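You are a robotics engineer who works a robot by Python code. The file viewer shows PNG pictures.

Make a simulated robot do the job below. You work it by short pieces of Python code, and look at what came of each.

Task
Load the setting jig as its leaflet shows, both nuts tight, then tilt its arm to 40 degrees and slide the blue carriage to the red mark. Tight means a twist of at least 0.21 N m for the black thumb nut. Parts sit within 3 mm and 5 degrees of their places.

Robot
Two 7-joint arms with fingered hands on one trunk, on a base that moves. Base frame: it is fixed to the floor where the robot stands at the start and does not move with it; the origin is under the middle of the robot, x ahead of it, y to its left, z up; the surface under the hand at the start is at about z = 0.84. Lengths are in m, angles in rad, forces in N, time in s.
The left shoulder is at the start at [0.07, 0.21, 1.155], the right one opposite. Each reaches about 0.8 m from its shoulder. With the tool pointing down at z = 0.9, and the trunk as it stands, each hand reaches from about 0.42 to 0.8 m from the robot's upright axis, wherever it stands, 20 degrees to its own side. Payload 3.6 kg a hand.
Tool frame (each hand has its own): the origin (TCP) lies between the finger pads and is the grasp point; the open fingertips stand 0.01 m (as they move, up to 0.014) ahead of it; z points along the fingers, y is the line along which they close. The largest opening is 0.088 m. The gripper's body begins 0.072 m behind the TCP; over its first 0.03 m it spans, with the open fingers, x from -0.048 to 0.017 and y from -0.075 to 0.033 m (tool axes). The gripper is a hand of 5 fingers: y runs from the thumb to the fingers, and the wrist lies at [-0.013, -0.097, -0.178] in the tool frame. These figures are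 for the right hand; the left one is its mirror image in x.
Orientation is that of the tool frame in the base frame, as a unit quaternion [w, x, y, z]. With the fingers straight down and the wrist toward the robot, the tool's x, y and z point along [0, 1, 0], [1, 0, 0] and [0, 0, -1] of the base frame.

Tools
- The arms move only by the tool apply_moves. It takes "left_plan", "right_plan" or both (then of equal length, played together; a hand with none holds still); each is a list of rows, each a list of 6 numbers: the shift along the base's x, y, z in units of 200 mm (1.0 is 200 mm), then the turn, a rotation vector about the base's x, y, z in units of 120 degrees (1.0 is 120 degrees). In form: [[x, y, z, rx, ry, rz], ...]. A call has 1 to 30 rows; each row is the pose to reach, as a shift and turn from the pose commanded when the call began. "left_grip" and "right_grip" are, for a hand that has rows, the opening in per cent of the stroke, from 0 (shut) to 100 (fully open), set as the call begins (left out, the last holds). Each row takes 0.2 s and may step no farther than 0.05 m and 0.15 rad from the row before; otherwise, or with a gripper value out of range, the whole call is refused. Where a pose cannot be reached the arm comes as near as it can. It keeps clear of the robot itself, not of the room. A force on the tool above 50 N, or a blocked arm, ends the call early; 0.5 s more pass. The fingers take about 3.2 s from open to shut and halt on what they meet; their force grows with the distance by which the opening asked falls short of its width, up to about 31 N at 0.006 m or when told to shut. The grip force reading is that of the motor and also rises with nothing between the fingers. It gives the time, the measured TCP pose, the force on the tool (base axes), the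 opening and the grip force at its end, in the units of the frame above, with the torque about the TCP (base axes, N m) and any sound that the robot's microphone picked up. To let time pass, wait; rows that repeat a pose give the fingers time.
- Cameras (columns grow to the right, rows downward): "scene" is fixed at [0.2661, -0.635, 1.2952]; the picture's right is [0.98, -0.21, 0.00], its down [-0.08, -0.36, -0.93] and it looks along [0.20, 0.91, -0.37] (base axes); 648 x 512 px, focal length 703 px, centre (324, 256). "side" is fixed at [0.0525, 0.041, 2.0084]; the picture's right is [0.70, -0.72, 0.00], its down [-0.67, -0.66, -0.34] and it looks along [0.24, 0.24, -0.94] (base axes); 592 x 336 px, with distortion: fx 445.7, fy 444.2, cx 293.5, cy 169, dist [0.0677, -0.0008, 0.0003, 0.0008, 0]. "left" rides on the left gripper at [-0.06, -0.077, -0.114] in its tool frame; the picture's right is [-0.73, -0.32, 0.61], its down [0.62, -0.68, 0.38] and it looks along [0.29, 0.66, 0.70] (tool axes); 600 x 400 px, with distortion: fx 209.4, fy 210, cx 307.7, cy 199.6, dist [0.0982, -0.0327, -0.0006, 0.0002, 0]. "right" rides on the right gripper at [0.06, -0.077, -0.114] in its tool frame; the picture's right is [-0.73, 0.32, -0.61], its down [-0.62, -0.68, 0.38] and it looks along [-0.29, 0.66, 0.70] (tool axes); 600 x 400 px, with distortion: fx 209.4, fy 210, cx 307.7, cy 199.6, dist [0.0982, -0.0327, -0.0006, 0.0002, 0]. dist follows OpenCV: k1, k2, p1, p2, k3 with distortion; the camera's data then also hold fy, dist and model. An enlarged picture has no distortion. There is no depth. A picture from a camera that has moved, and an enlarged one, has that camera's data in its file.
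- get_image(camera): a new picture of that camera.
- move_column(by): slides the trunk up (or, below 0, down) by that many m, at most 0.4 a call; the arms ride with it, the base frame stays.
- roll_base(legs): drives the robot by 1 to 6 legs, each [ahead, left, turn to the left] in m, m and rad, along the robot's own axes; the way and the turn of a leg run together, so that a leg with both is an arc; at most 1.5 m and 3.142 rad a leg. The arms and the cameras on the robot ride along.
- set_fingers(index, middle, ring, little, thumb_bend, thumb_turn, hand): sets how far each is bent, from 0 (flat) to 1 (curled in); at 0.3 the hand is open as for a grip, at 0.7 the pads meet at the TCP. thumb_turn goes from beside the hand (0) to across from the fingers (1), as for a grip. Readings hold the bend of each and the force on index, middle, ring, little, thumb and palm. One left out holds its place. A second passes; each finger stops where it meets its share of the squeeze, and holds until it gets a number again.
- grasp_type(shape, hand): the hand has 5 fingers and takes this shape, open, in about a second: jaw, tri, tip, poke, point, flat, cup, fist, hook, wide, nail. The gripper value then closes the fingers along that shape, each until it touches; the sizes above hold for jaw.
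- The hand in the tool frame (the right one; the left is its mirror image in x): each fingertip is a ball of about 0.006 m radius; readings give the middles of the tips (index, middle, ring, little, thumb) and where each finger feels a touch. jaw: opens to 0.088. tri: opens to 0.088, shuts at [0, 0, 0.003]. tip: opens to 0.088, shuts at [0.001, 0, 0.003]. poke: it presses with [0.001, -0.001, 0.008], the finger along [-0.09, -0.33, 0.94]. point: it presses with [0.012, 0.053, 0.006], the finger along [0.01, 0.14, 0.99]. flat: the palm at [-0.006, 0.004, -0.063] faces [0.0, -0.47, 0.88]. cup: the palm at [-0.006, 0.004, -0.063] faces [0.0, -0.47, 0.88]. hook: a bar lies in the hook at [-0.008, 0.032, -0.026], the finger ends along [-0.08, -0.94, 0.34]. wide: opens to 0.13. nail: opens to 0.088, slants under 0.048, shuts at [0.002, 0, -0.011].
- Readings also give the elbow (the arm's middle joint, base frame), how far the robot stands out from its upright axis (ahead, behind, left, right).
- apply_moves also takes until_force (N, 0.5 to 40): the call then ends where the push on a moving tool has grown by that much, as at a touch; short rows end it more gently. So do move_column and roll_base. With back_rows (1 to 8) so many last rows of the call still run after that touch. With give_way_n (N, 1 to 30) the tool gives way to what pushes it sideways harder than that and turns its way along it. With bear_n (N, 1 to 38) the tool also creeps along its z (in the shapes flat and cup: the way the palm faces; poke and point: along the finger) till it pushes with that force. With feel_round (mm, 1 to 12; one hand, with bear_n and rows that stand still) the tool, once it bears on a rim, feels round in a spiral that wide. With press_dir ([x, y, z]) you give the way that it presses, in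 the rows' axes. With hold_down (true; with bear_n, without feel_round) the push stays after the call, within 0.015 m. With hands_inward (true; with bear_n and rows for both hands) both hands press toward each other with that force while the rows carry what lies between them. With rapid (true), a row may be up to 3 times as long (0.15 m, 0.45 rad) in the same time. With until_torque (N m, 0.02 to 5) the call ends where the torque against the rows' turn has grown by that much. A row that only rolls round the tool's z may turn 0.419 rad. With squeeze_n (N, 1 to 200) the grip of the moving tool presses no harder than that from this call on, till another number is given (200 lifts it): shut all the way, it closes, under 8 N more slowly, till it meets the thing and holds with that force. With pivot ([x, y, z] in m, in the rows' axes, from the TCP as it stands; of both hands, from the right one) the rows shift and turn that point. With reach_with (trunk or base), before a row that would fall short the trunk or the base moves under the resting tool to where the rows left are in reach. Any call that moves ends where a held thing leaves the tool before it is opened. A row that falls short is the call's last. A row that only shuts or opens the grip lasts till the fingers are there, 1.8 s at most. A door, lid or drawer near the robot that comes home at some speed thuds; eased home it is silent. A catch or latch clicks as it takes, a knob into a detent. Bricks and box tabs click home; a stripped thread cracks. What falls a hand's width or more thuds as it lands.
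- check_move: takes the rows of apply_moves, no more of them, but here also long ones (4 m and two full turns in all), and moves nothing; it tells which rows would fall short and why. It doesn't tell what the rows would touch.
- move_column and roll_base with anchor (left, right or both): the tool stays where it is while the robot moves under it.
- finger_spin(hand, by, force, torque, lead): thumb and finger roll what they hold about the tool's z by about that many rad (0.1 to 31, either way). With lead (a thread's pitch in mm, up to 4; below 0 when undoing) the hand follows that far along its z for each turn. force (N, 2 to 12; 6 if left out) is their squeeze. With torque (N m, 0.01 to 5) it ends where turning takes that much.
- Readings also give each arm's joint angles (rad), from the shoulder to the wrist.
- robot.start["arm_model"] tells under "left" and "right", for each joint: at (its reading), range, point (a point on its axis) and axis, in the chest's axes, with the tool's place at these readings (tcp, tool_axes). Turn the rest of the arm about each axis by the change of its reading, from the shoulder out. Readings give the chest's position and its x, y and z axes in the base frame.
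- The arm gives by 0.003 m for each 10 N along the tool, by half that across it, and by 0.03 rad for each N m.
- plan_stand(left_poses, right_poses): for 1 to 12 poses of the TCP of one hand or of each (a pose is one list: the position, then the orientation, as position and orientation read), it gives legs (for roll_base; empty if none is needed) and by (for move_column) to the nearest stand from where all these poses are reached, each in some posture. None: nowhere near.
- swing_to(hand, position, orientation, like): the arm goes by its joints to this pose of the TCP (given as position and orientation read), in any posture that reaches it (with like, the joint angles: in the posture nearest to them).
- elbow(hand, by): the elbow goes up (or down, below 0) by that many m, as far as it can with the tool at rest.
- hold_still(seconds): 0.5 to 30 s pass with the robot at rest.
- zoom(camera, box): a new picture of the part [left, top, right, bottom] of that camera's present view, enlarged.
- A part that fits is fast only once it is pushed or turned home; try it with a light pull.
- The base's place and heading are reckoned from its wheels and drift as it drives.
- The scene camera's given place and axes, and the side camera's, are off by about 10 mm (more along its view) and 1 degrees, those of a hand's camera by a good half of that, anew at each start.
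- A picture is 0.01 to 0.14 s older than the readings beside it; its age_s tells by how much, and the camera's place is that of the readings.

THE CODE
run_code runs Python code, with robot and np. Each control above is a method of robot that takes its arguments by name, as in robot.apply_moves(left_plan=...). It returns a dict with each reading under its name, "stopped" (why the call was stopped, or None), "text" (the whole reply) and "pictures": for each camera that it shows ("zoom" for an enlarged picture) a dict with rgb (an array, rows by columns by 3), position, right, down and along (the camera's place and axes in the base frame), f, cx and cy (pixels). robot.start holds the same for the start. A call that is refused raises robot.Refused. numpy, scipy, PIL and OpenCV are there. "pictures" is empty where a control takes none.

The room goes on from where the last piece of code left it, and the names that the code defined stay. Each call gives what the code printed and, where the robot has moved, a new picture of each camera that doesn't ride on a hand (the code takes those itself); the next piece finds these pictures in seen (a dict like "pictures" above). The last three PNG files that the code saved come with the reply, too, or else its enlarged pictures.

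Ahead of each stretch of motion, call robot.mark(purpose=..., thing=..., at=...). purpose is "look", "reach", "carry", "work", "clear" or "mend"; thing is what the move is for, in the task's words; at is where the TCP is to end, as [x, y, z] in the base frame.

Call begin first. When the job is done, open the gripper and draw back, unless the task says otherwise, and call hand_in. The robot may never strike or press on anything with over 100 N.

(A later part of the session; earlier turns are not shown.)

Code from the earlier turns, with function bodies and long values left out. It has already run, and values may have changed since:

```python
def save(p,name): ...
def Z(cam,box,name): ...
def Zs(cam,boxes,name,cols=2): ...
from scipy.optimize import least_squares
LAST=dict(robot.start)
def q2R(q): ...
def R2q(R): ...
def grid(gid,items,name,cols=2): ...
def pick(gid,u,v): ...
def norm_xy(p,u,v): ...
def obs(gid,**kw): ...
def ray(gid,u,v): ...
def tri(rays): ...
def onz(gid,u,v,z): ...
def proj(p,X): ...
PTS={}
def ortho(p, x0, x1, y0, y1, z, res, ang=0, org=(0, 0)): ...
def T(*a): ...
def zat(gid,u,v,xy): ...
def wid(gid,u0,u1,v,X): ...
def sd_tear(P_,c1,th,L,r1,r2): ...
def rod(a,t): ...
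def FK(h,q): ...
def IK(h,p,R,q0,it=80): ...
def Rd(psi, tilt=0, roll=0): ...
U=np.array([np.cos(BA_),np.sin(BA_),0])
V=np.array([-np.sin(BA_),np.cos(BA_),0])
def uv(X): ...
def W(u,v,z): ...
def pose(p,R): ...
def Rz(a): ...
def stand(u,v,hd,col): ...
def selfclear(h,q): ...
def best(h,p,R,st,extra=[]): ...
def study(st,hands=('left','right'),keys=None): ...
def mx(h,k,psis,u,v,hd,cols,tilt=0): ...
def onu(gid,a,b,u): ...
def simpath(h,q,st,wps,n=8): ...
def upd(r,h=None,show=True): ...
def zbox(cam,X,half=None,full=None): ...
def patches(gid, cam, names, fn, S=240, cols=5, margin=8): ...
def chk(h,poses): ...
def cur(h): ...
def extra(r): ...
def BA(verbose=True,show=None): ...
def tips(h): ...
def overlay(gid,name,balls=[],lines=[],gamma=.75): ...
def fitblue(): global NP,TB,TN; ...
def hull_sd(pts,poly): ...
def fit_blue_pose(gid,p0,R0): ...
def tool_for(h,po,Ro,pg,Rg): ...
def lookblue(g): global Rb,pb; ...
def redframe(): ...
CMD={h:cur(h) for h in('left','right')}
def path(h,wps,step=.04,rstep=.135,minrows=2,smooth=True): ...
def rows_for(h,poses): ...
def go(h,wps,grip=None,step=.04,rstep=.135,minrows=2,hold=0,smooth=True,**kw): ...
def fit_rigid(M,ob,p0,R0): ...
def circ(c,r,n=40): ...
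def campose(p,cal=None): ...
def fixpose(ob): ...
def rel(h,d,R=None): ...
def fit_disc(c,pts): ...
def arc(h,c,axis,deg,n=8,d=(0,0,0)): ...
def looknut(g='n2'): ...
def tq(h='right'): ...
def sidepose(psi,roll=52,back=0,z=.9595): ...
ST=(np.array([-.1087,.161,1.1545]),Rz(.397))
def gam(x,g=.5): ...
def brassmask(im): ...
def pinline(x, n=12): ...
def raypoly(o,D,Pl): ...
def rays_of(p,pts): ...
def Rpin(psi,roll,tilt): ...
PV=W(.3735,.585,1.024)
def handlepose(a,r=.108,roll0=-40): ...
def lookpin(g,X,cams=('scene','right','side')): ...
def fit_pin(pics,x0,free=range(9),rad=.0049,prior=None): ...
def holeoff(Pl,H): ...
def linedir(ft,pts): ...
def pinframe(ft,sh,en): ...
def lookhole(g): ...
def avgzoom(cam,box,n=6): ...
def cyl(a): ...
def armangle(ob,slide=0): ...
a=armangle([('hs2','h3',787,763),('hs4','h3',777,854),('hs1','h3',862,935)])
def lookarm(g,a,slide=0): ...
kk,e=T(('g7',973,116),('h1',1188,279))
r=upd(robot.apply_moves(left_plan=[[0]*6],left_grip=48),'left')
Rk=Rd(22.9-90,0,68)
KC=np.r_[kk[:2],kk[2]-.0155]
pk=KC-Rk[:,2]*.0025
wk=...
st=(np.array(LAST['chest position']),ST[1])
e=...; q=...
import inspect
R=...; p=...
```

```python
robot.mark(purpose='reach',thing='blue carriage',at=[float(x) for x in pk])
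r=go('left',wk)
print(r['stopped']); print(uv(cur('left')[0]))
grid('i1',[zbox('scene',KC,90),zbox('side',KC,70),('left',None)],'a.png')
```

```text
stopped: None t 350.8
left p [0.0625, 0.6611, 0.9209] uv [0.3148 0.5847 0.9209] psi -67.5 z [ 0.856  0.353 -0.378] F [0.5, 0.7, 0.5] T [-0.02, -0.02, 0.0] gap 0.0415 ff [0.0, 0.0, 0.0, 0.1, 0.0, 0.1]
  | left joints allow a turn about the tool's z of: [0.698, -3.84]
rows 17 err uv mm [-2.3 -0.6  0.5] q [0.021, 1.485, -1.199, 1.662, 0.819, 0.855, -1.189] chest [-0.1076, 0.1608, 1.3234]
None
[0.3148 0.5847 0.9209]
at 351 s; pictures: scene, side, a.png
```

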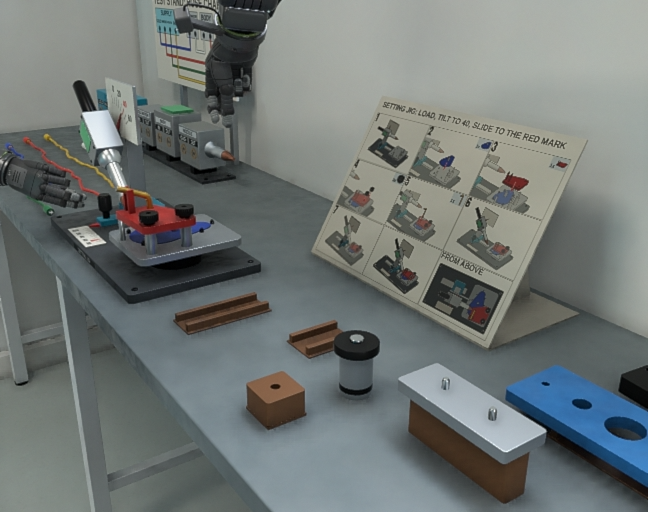

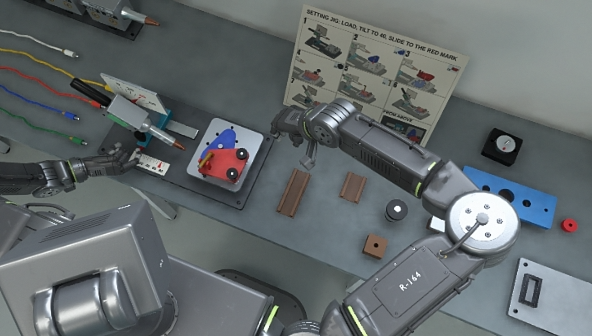

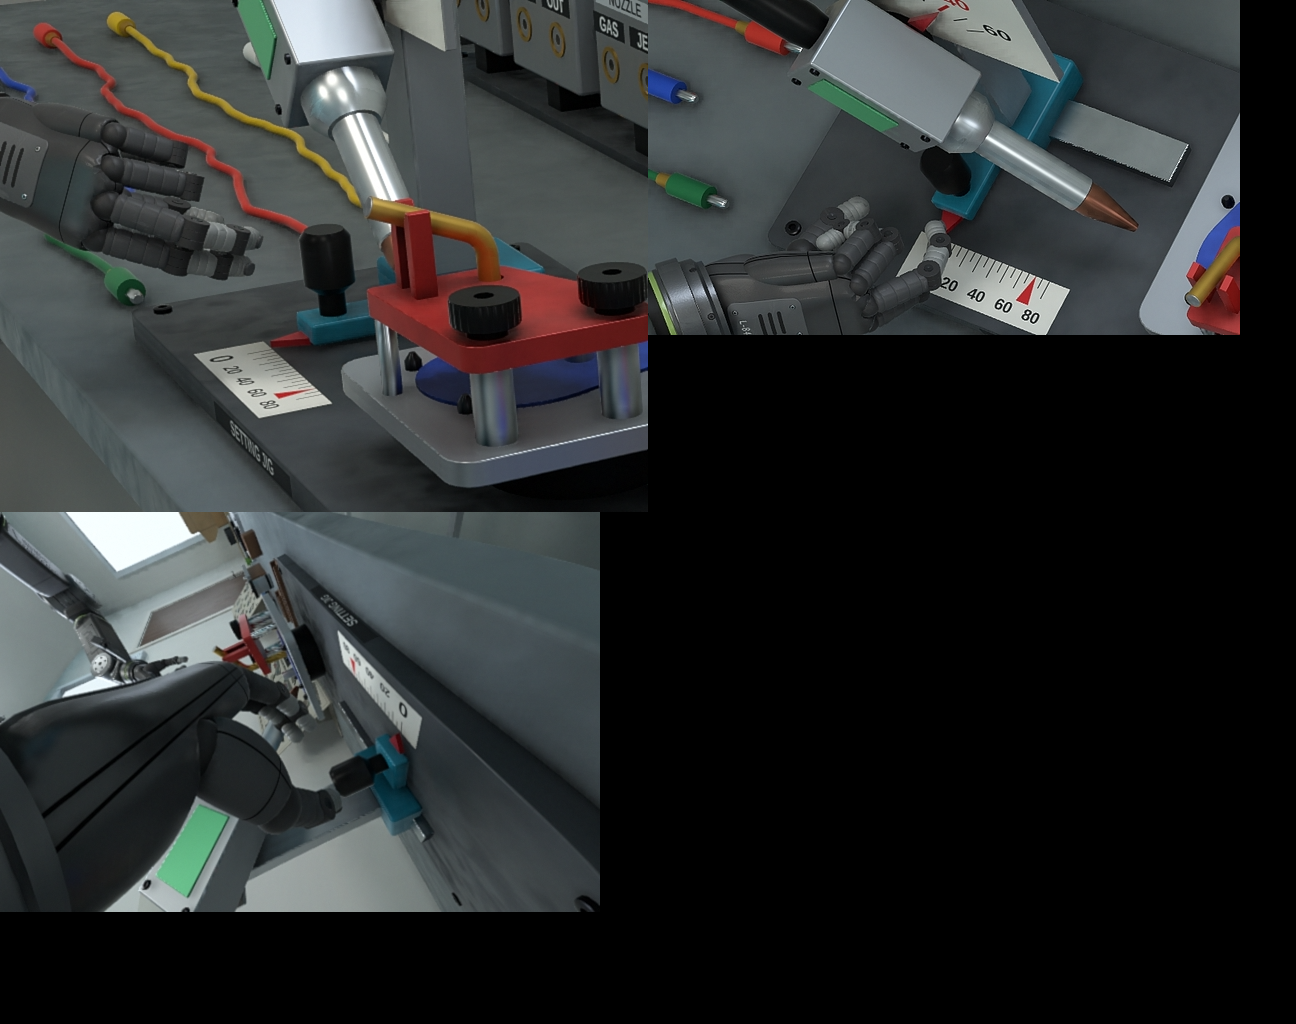

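```python
tp=tips('left')
print(tp)
overlay('i1','a.png',balls=[(KC,0.0125),(pk,0.002)])
for k,v in PTS.items():
    try: print(k,np.round(uv(np.array(v)),4))
    except Exception as e: print(k,v)
```

```text
[[0.0729 0.6353 0.9134]
 [0.0792 0.6388 0.9267]
 [0.0274 0.6527 0.9589]
 [0.0258 0.6535 0.9687]
 [0.0542 0.6873 0.9197]]
H0 [0.4699 0.0422 0.866 ]
H1 [ 0.4991 -0.0297  0.866 ]
H2 [ 0.4411 -0.0299  0.866 ]
Na [0.3456 0.397  0.9083]
Nb [0.3459 0.3313 0.9082]
Nc [0.4134 0.4048 0.9081]
Ne [0.4488 0.3359 0.9081]
Nf [0.4816 0.3647 0.9081]
PT [0.3266 0.3722 0.9362]
S1 [0.3448 0.2927 0.9617]
S2 [0.4025 0.2928 0.9619]
bb [ 0.5812 -0.3743  0.8782]
blk [ 0.3299 -0.1057  0.8745]
bm [ 0.581  -0.3224  0.8781]
bm2 [ 0.5813 -0.4263  0.8782]
bs [ 0.5808 -0.2743  0.8782]
cyl [ 0.4301 -0.1221  0.9133]
dial [ 0.7286 -0.3397  0.9001]
dw1 [ 0.4457 -0.2528  0.9211]
dw2 [ 0.446  -0.3168  0.9211]
knob [0.3744 0.1449 0.8778]
nut1 [ 0.3242 -0.2074  0.8571]
nut2 [ 0.6827 -0.2199  0.8571]
scrF [0.504  0.2704 0.8589]
t1i [0.3912 0.1314 0.9125]
t1m [0.3793 0.1239 0.9119]
t1t [0.3605 0.1696 0.9129]
scrN [0.3039 0.2695 0.8589]
N1top [0.3449 0.2927 0.9647]
cA [0.3327 0.6    0.8562]
cB [0.3328 0.4904 0.8562]
cC [0.2971 0.49   0.8562]
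cD [0.2964 0.6    0.8564]
hs1 [0.3464 0.5494 1.0442]
hs2 [0.3462 0.6198 1.0439]
hs3 [0.3462 0.5494 1.0039]
hs4 [0.3461 0.6195 1.004 ]
sBR [0.4057 0.4863 1.0246]
sTL [0.4056 0.6252 1.1233]
sTR [0.4065 0.4863 1.1234]
t40i [0.4055 0.5495 1.0667]
t60i [0.4056 0.5371 1.0519]
HJ [0.3744 0.3649 0.9474]
tip [0.3735 0.4076 1.0239]
at 351 s; pictures: a.png
```

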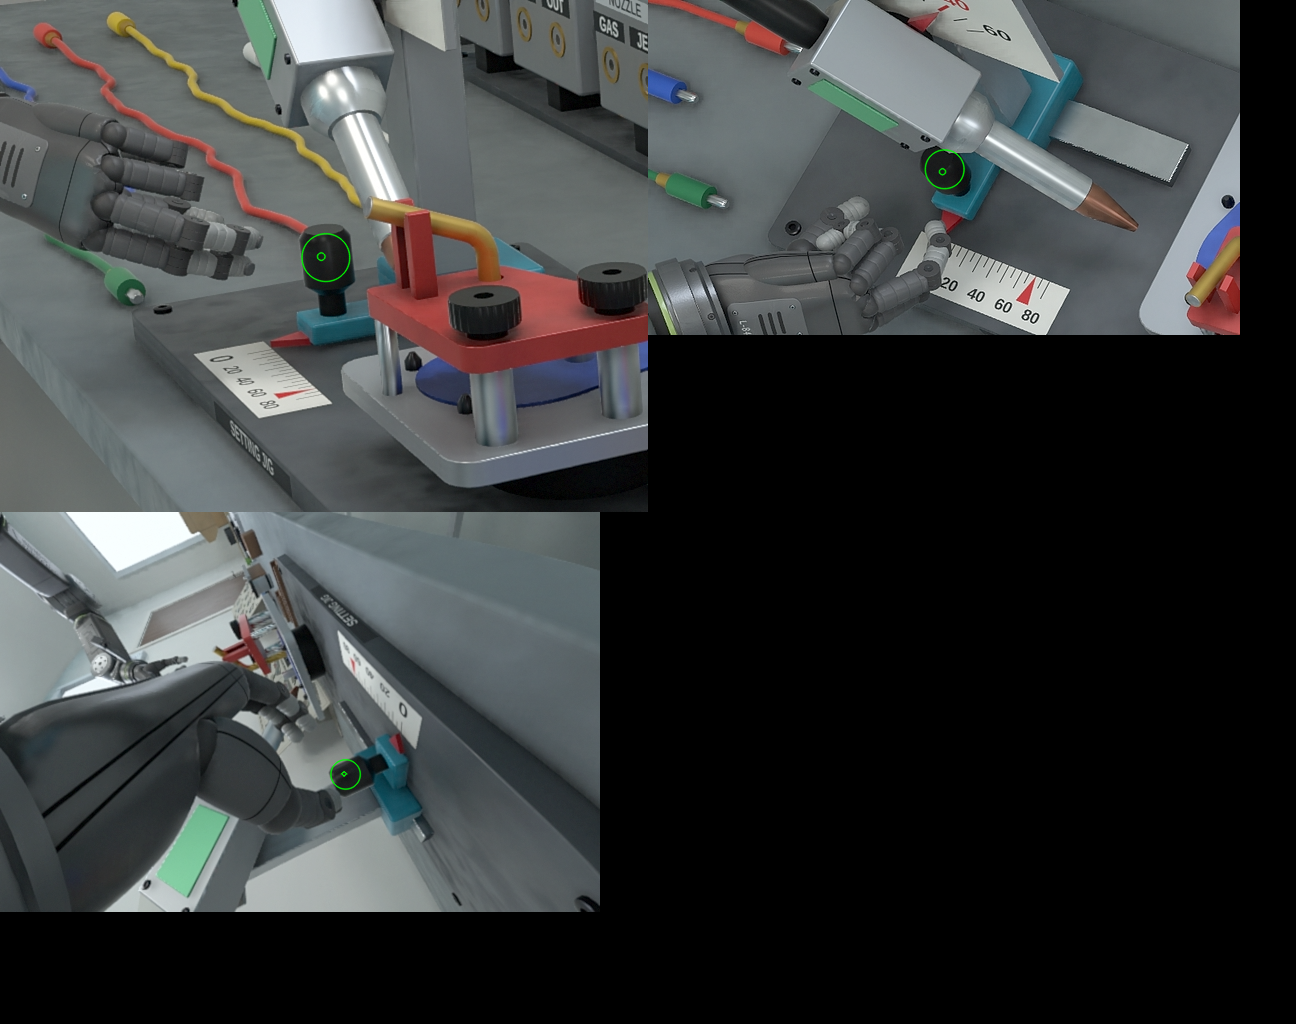

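```python
r=go('left',[(pk+U*0.002,Rk)],step=0.015,until_force=8)
print(uv(cur('left')[0]))
print([np.round(uv(t),4) for t in tips('left')])
grid('i2',[zbox('scene',KC,60),zbox('side',KC,50),('left',None)],'a.png')
```

```text
stopped: None t 353.4
left p [0.1105, 0.6815, 0.9008] uv [0.367  0.5848 0.9008] psi -67.3 z [ 0.855  0.36  -0.374] F [-0.5, -0.7, 0.9] T [-0.01, -0.01, 0.0] gap 0.0415 ff [0.1, 0.0, 0.1, 0.1, 0.0, 0.1]
  | left joints allow a turn about the tool's z of: [0.873, -3.84]
rows 5 err uv mm [ 1.5 -0.4 -0.8] q [0.134, 1.351, -1.162, 1.506, 0.668, 0.771, -1.021] chest [-0.1074, 0.161, 1.3234]
[0.367  0.5848 0.9008]
[array([0.3666, 0.557 , 0.8931]), array([0.3737, 0.5577, 0.9064]), array([0.3312, 0.5903, 0.9387]), array([0.3299, 0.5916, 0.9485]), array([0.3694, 0.6122, 0.8998])]
at 353 s; pictures: scene, side, a.png
```

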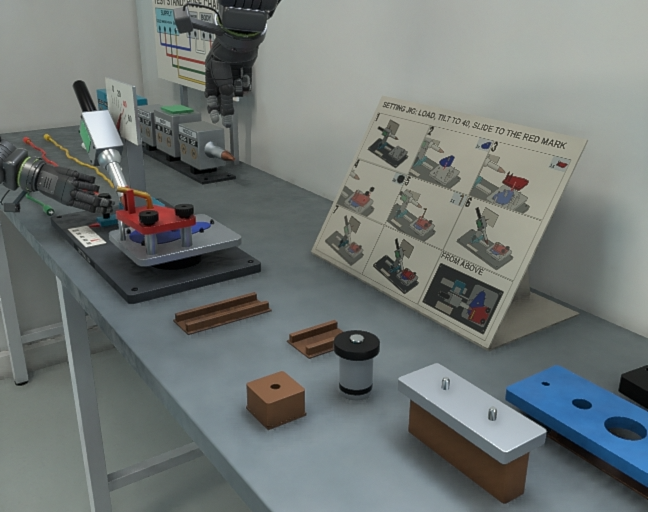

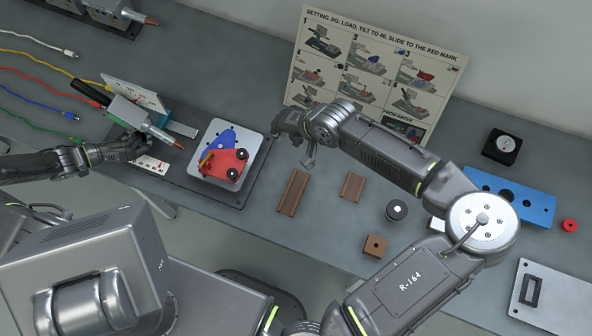

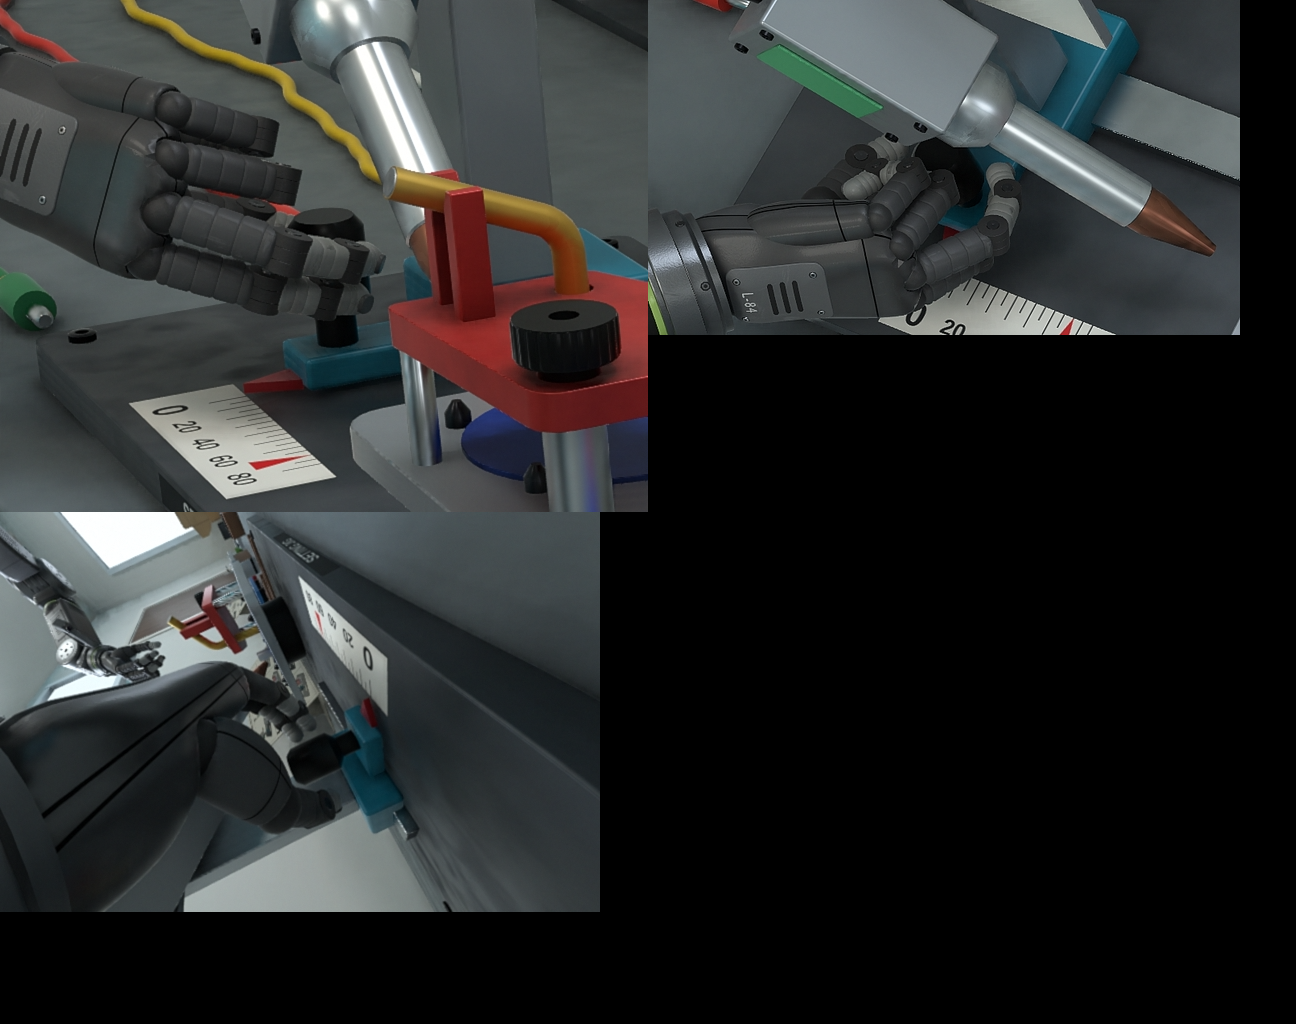

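```python
r=go('left',[(CMD['left'][0]-U*0.002,Rk)],grip=0,squeeze_n=12)
extra(r)
print([np.round(uv(t),4) for t in tips('left')])
grid('i3',[zbox('scene',KC,60),zbox('side',KC,50),('left',None)],'a.png')
```

```text
stopped: None t 354.3
left p [0.1085, 0.6801, 0.9009] uv [0.3646 0.5843 0.9009] psi -67.2 z [ 0.854  0.361 -0.374] F [1.1, -2.6, 0.2] T [0.0, -0.02, 0.0] gap 0.0212 ff [1.1, 1.3, 0.0, 0.1, 0.6, 0.0]
  | left joints allow a turn about the tool's z of: [2.618, -3.84]
rows 2 err uv mm [ 0.5 -0.8 -0.4] q [0.127, 1.354, -1.162, 1.511, 0.675, 0.773, -1.03] chest [-0.1074, 0.1606, 1.3234]
  | left joints allow a turn about the tool's z of: [2.618, -3.84]
[array([0.3651, 0.5681, 0.8918]), array([0.3713, 0.5678, 0.9057]), array([0.3288, 0.5897, 0.9388]), array([0.3275, 0.591 , 0.9486]), array([0.3673, 0.6042, 0.9004])]
at 354 s; pictures: scene, side, a.png
```

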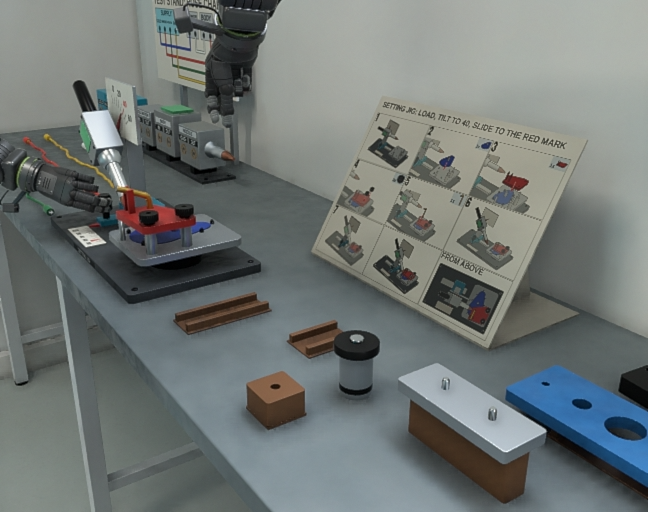

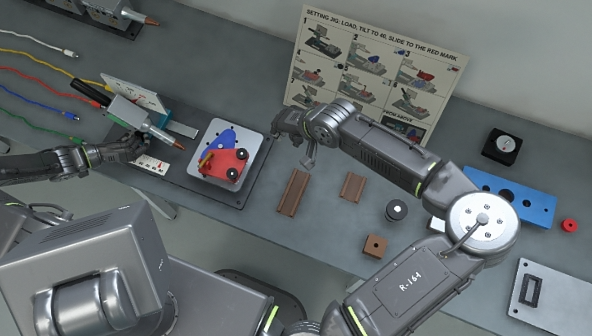

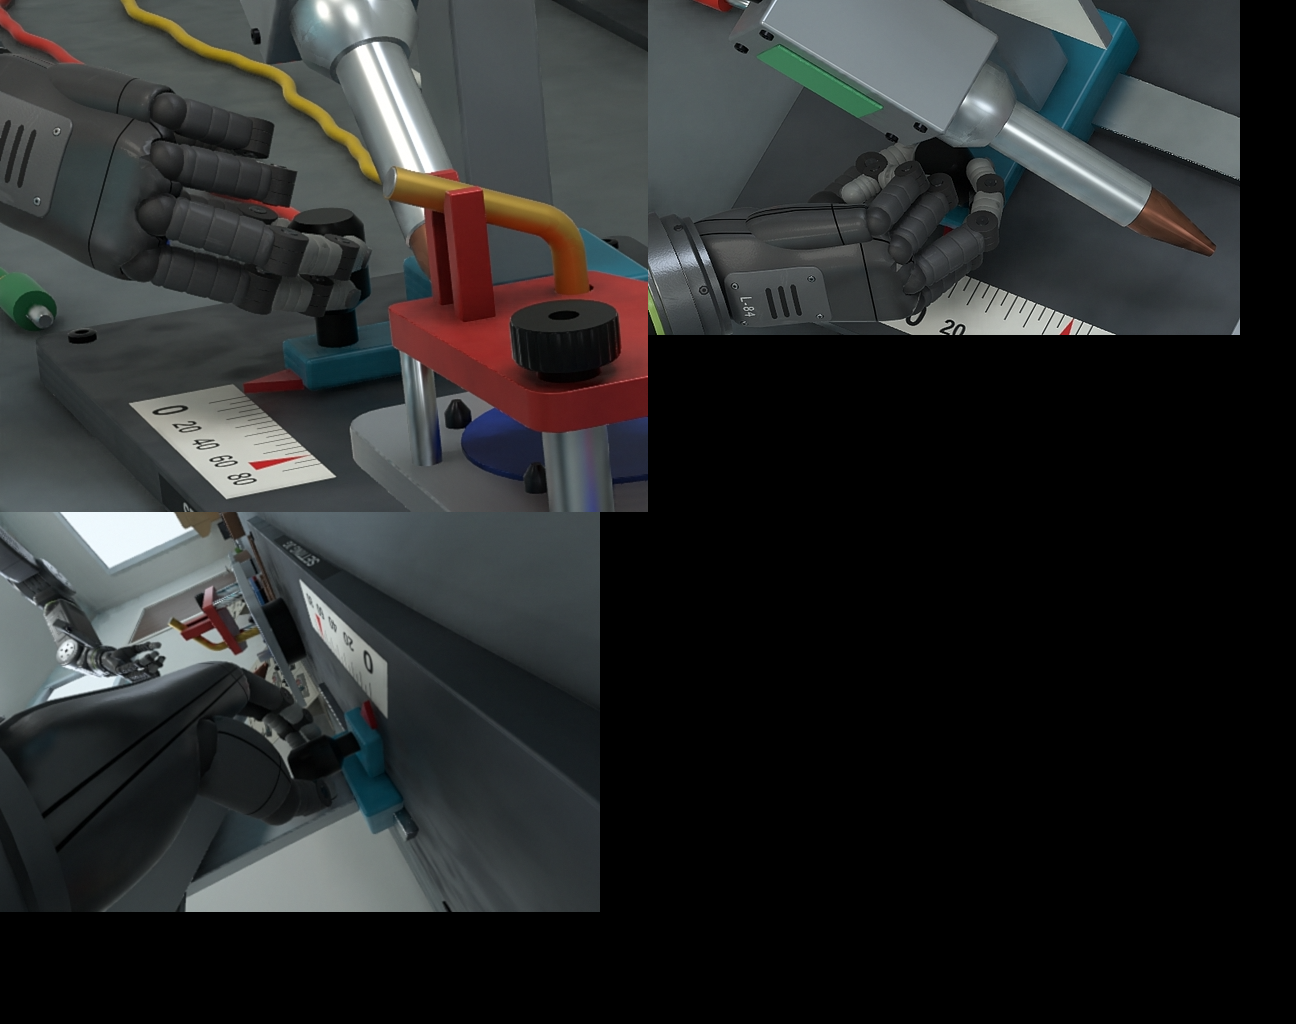

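```python
p0=CMD['left'][0].copy()
robot.mark(purpose='work',thing='blue carriage',at=[float(x) for x in (p0-V*0.070)])
r=go('left',[(p0-V*0.060,Rk)],step=0.005,until_force=14)
extra(r)
print([np.round(uv(t),4) for t in tips('left')])
RM=W(0.3325,0.5153,0.858)
grid('i4',[zbox('scene',RM+U*0.03,60),zbox('side',RM-V*0.04,55),('left',None),zbox('left',RM,70)],'a.png')
```

```text
stopped: None t 357.5
left p [0.1303, 0.6286, 0.9014] uv [0.3646 0.5284 0.9014] psi -66.6 z [ 0.851  0.367 -0.374] F [-1.5, 5.9, 0.1] T [0.02, 0.02, 0.05] gap 0.0182 ff [3.4, 4.2, 0.0, 0.0, 12.9, 0.0]
  | left joints allow a turn about the tool's z of: [3.142, -4.014]
rows 14 err uv mm [0.3 3.6 0.3] q [0.072, 1.319, -1.103, 1.681, 0.813, 0.625, -1.23] chest [-0.1091, 0.1616, 1.323]
  | left joints allow a turn about the tool's z of: [3.142, -4.014]
[array([0.3647, 0.5161, 0.8935]), array([0.3702, 0.516 , 0.9069]), array([0.3223, 0.5318, 0.9413]), array([0.3215, 0.5332, 0.9532]), array([0.3671, 0.5492, 0.9004])]
at 357 s; pictures: scene, side, a.png
```

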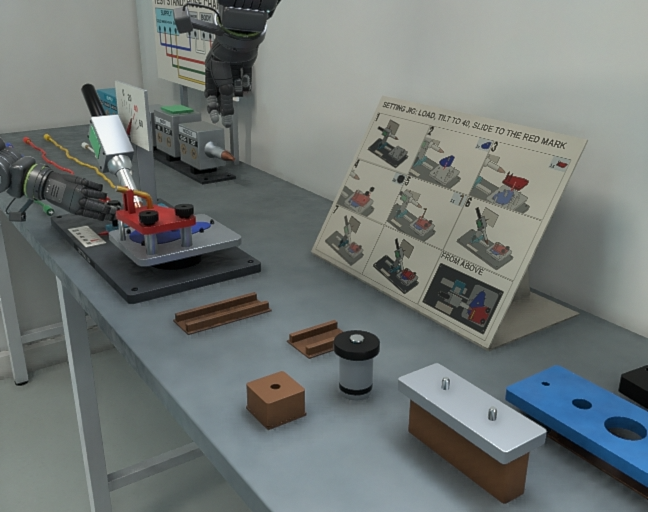

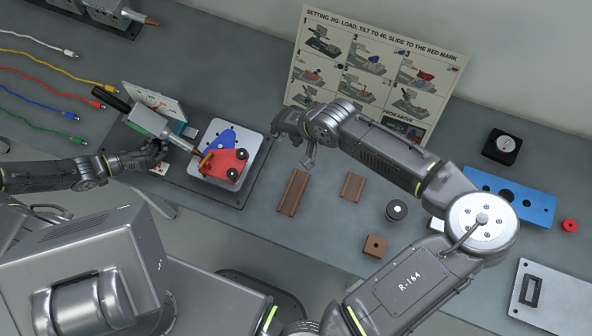

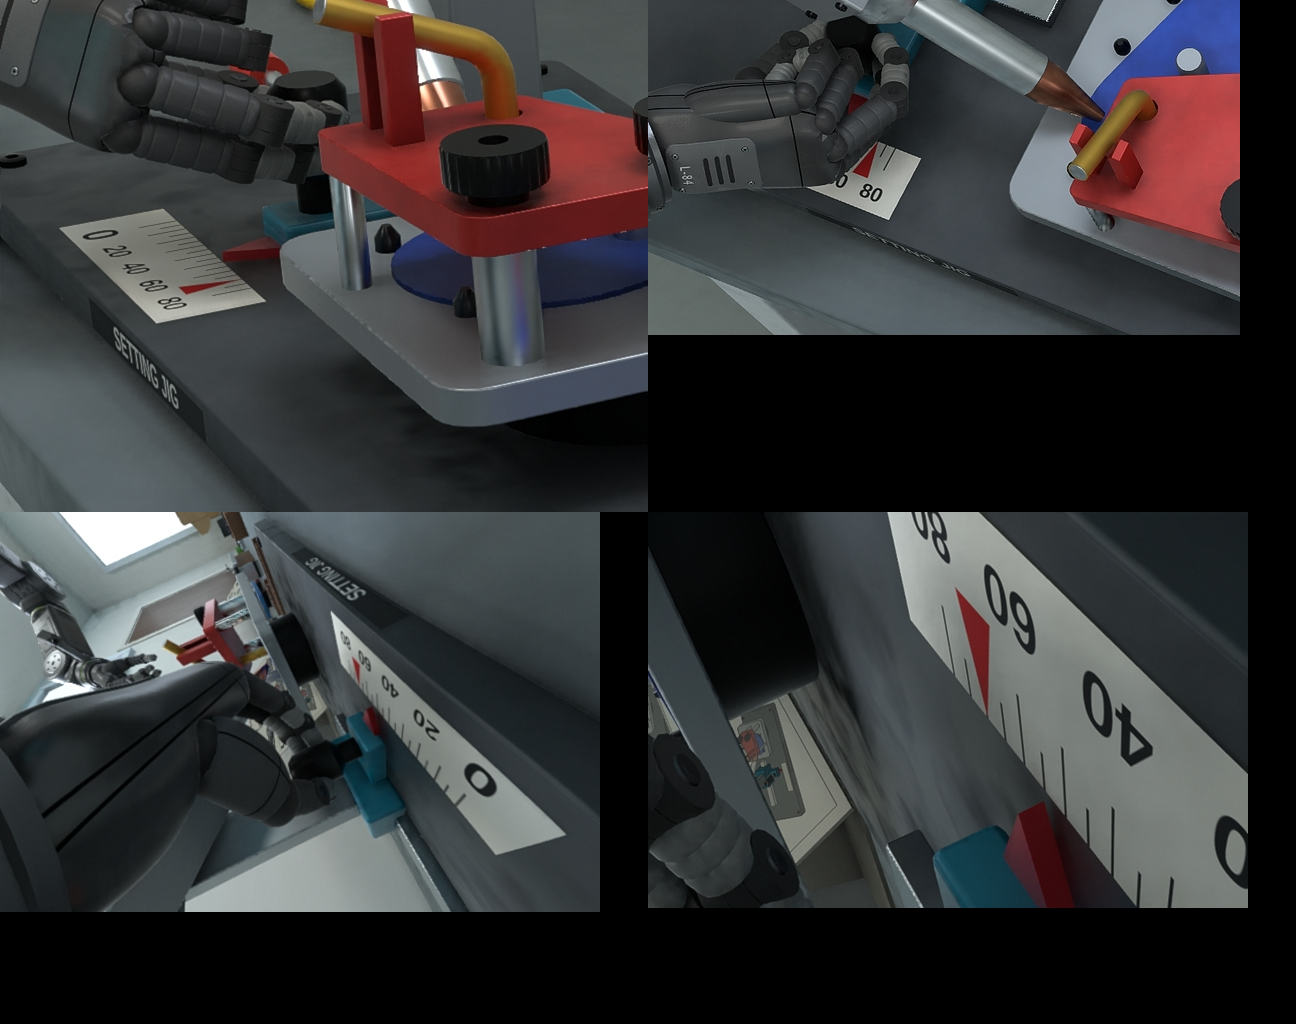

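```python
a=T(('i4',223,252),('i4',1018,813)); b=T(('i4',224,260),('i4',1045,802)); c=T(('i4',240,280.5),('i4',988,717))
print(a,b,c)
for (u_,v_,z_) in [(223,252,0.8625),(1018,813,0.8625),(224,260,0.8585),(1045,802,0.8585),(240,280.5,0.8562),(988,717,0.8562)]:
    print(uv(onz('i4',u_,v_,z_)))
lookarm('i5',40,slide=0.053)
```

```text
(array([0.0988, 0.6227, 0.8593]), [np.float64(0.3), np.float64(0.3)]) (array([0.0986, 0.623 , 0.856 ]), [np.float64(0.59), np.float64(0.59)]) (array([0.1052, 0.6073, 0.8545]), [np.float64(0.03), np.float64(0.03)])
[0.3311 0.5271 0.8625]
[0.3216 0.543  0.8625]
[0.332  0.5302 0.8585]
[0.3241 0.5415 0.8585]
[0.3319 0.514  0.8562]
[0.3282 0.5228 0.8562]
at 357 s; pictures: a.png
```

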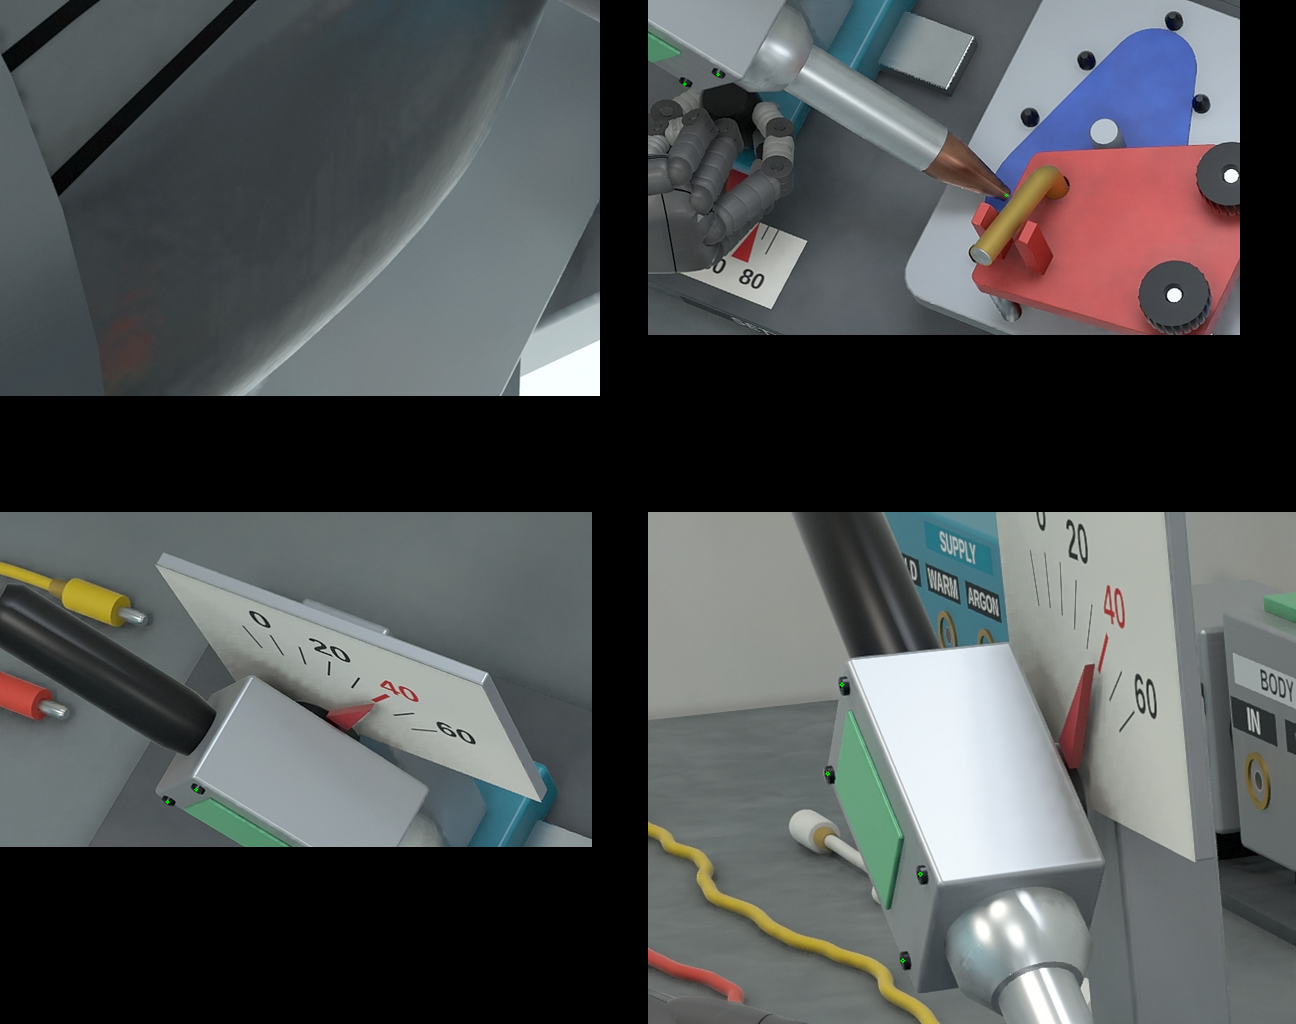

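```python
r=go('left',[(CMD['left'][0]-V*0.0165,Rk)],step=0.004,until_force=8)
print([np.round(uv(t),4) for t in tips('left')])
grid('i6',[zbox('scene',RM+U*0.01,54),zbox('side',W(0.37,0.46,0.95),55),zbox('left',RM,50),zbox('left',RM,100)],'a.png')
```

```text
stopped: None t 359.2
left p [0.1369, 0.612, 0.9014] uv [0.3643 0.5105 0.9014] psi -66.9 z [ 0.852  0.363 -0.377] F [-2.6, 4.8, -1.1] T [0.02, 0.01, 0.03] gap 0.0176 ff [3.6, 3.3, 0.0, 0.0, 12.3, 0.0]
  | left joints allow a turn about the tool's z of: [2.967, -4.014]
rows 6 err uv mm [-0.2  0.8  0.2] q [0.058, 1.302, -1.082, 1.723, 0.852, 0.581, -1.292] chest [-0.1092, 0.1619, 1.323]
[array([0.3642, 0.4983, 0.8935]), array([0.3707, 0.4979, 0.9075]), array([0.3207, 0.5122, 0.9421]), array([0.3213, 0.5156, 0.9533]), array([0.367 , 0.5301, 0.9006])]
at 359 s; pictures: scene, side, a.png
```

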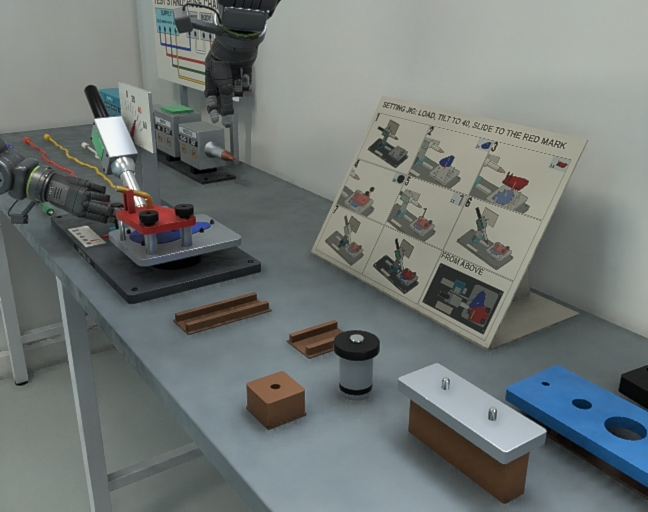

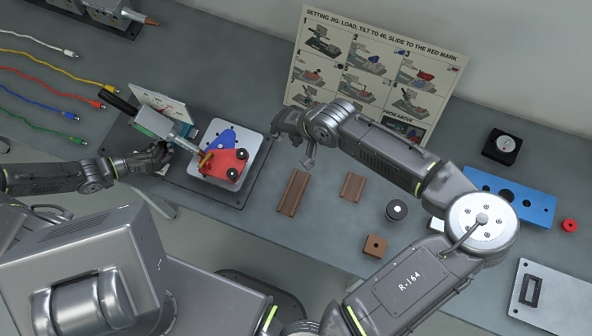

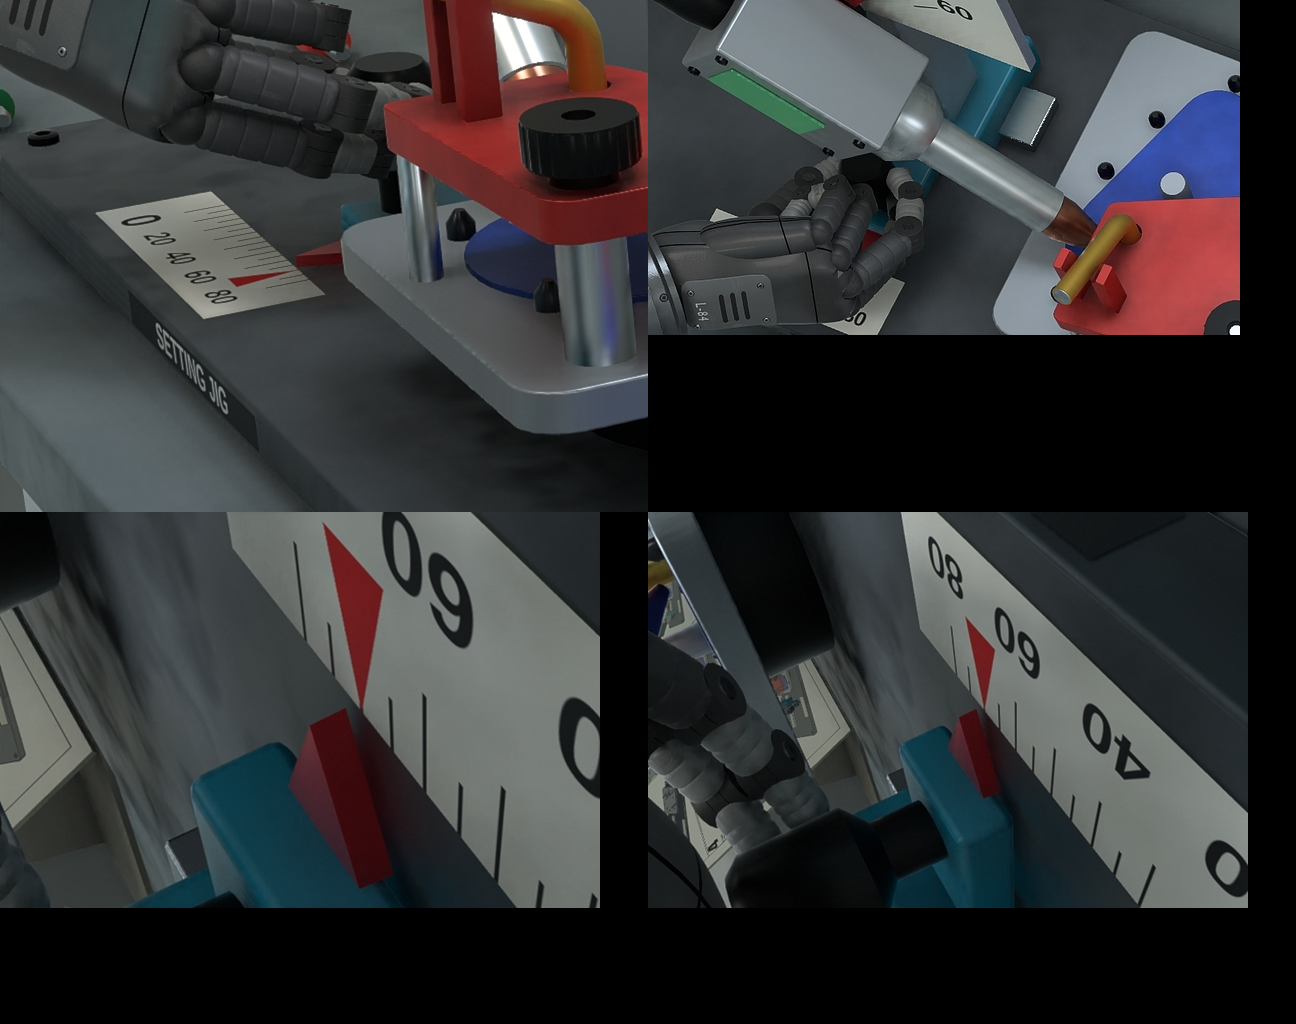

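```python
a=T(('i6',296,257),('i6',310,726)); b=T(('i6',297,266),('i6',346,709)); c=T(('i6',294,270),('i6',361,708))
print([np.round(uv(x[0]),4) for x in (a,b,c)])
pend=W(0.25,0.56,1.0)
robot.mark(purpose='clear',thing='blue carriage',at=[float(x) for x in pend])
r=go('left',[(CMD['left'][0]+V*0.0035,Rk)],step=0.004)
r=go('left',[(CMD['left'][0]+V*0.001,Rk)],grip=50)
print([np.round(uv(t),4) for t in tips('left')])
grid('i7',[zbox('scene',RM+U*0.01,54),zbox('side',W(0.37,0.46,0.95),55),zbox('left',RM,50),('left',None)],'a.png')
```

```text
[array([0.3328, 0.5167, 0.8591]), array([0.3328, 0.5169, 0.8559]), array([0.3321, 0.5179, 0.8547])]
stopped: None t 360.2
left p [0.1363, 0.6136, 0.9002] uv [0.3643 0.5122 0.9002] psi -66.9 z [ 0.852  0.363 -0.377] F [-0.1, 2.8, 0.5] T [0.01, 0.0, -0.02] gap 0.0176 ff [5.5, 4.8, 0.0, 0.0, 11.5, 0.0]
  | left joints allow a turn about the tool's z of: [3.142, -4.014]
rows 2 err uv mm [-0.  -1.3 -1.1] q [0.059, 1.302, -1.087, 1.712, 0.84, 0.592, -1.274] chest [-0.1086, 0.1614, 1.3222]
stopped: None t 361.1
left p [0.1356, 0.6145, 0.9028] uv [0.364  0.5133 0.9028] psi -67.4 z [ 0.857  0.357 -0.372] F [0.5, -0.1, -0.4] T [-0.03, 0.05, -0.01] gap 0.0292 ff [0.1, 0.0, 0.0, 0.0, 0.0, 0.1]
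  | left joints allow a turn about the tool's z of: [3.142, -4.014]
rows 2 err uv mm [-0.3 -0.7  1.9] q [0.065, 1.307, -1.091, 1.71, 0.824, 0.595, -1.267] chest [-0.1085, 0.1606, 1.3236]
[array([0.3647, 0.4925, 0.8954]), array([0.371 , 0.4937, 0.9086]), array([0.3208, 0.5176, 0.9426]), array([0.3209, 0.5187, 0.9545]), array([0.366 , 0.5379, 0.902 ])]
at 361 s; pictures: scene, side, a.png
```

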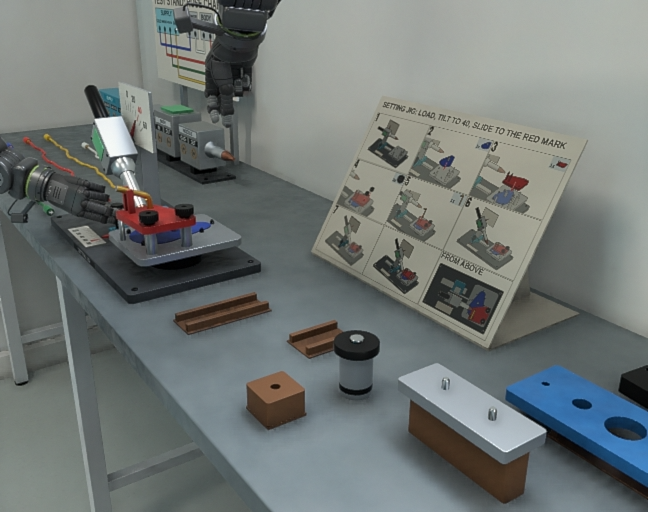

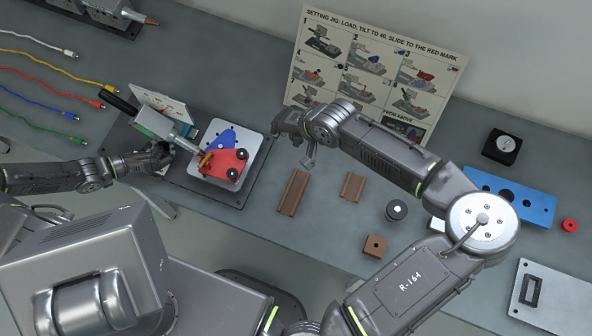

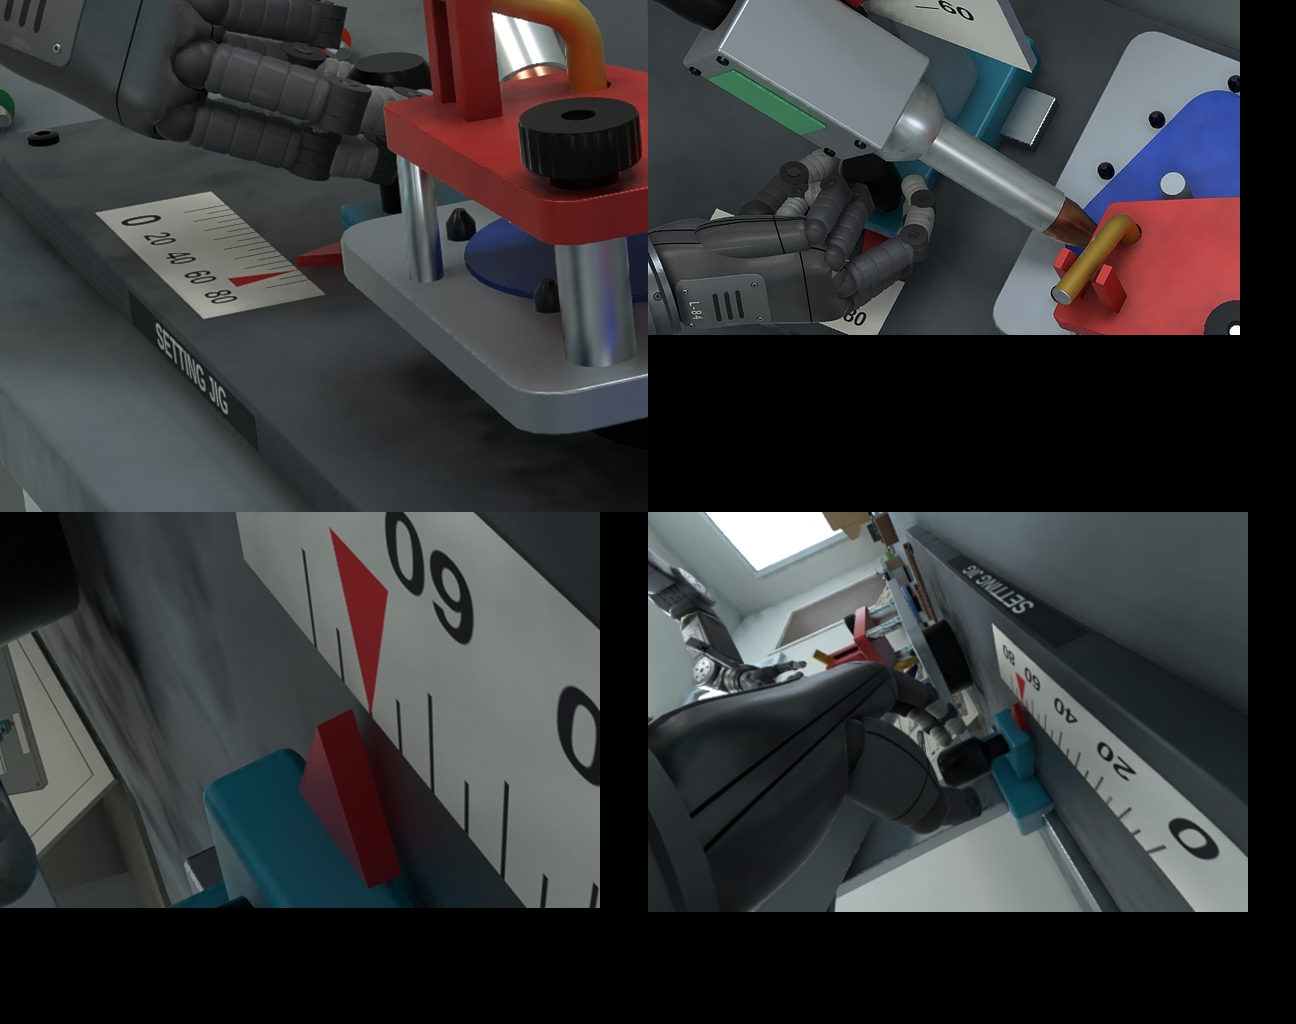

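```python
a=T(('i7',297,257.5),('i7',318,727)); b=T(('i7',298,266.5),('i7',352,709)); c=T(('i7',294,270),('i7',371,714))
print([np.round(uv(x[0]),4) for x in (a,b,c)])
lookarm('i8',40,slide=0.070)
grid('i9',[zbox('scene',RM,20),zbox('left',RM,25),zbox('side',W(0.346,0.515,1.024),22),zbox('right',W(0.374,0.375,0.92),60)],'b.png')
```

```text
[array([0.3332, 0.5171, 0.8586]), array([0.333 , 0.5172, 0.8554]), array([0.3323, 0.5189, 0.8543])]
at 361 s; pictures: a.png, b.png
```

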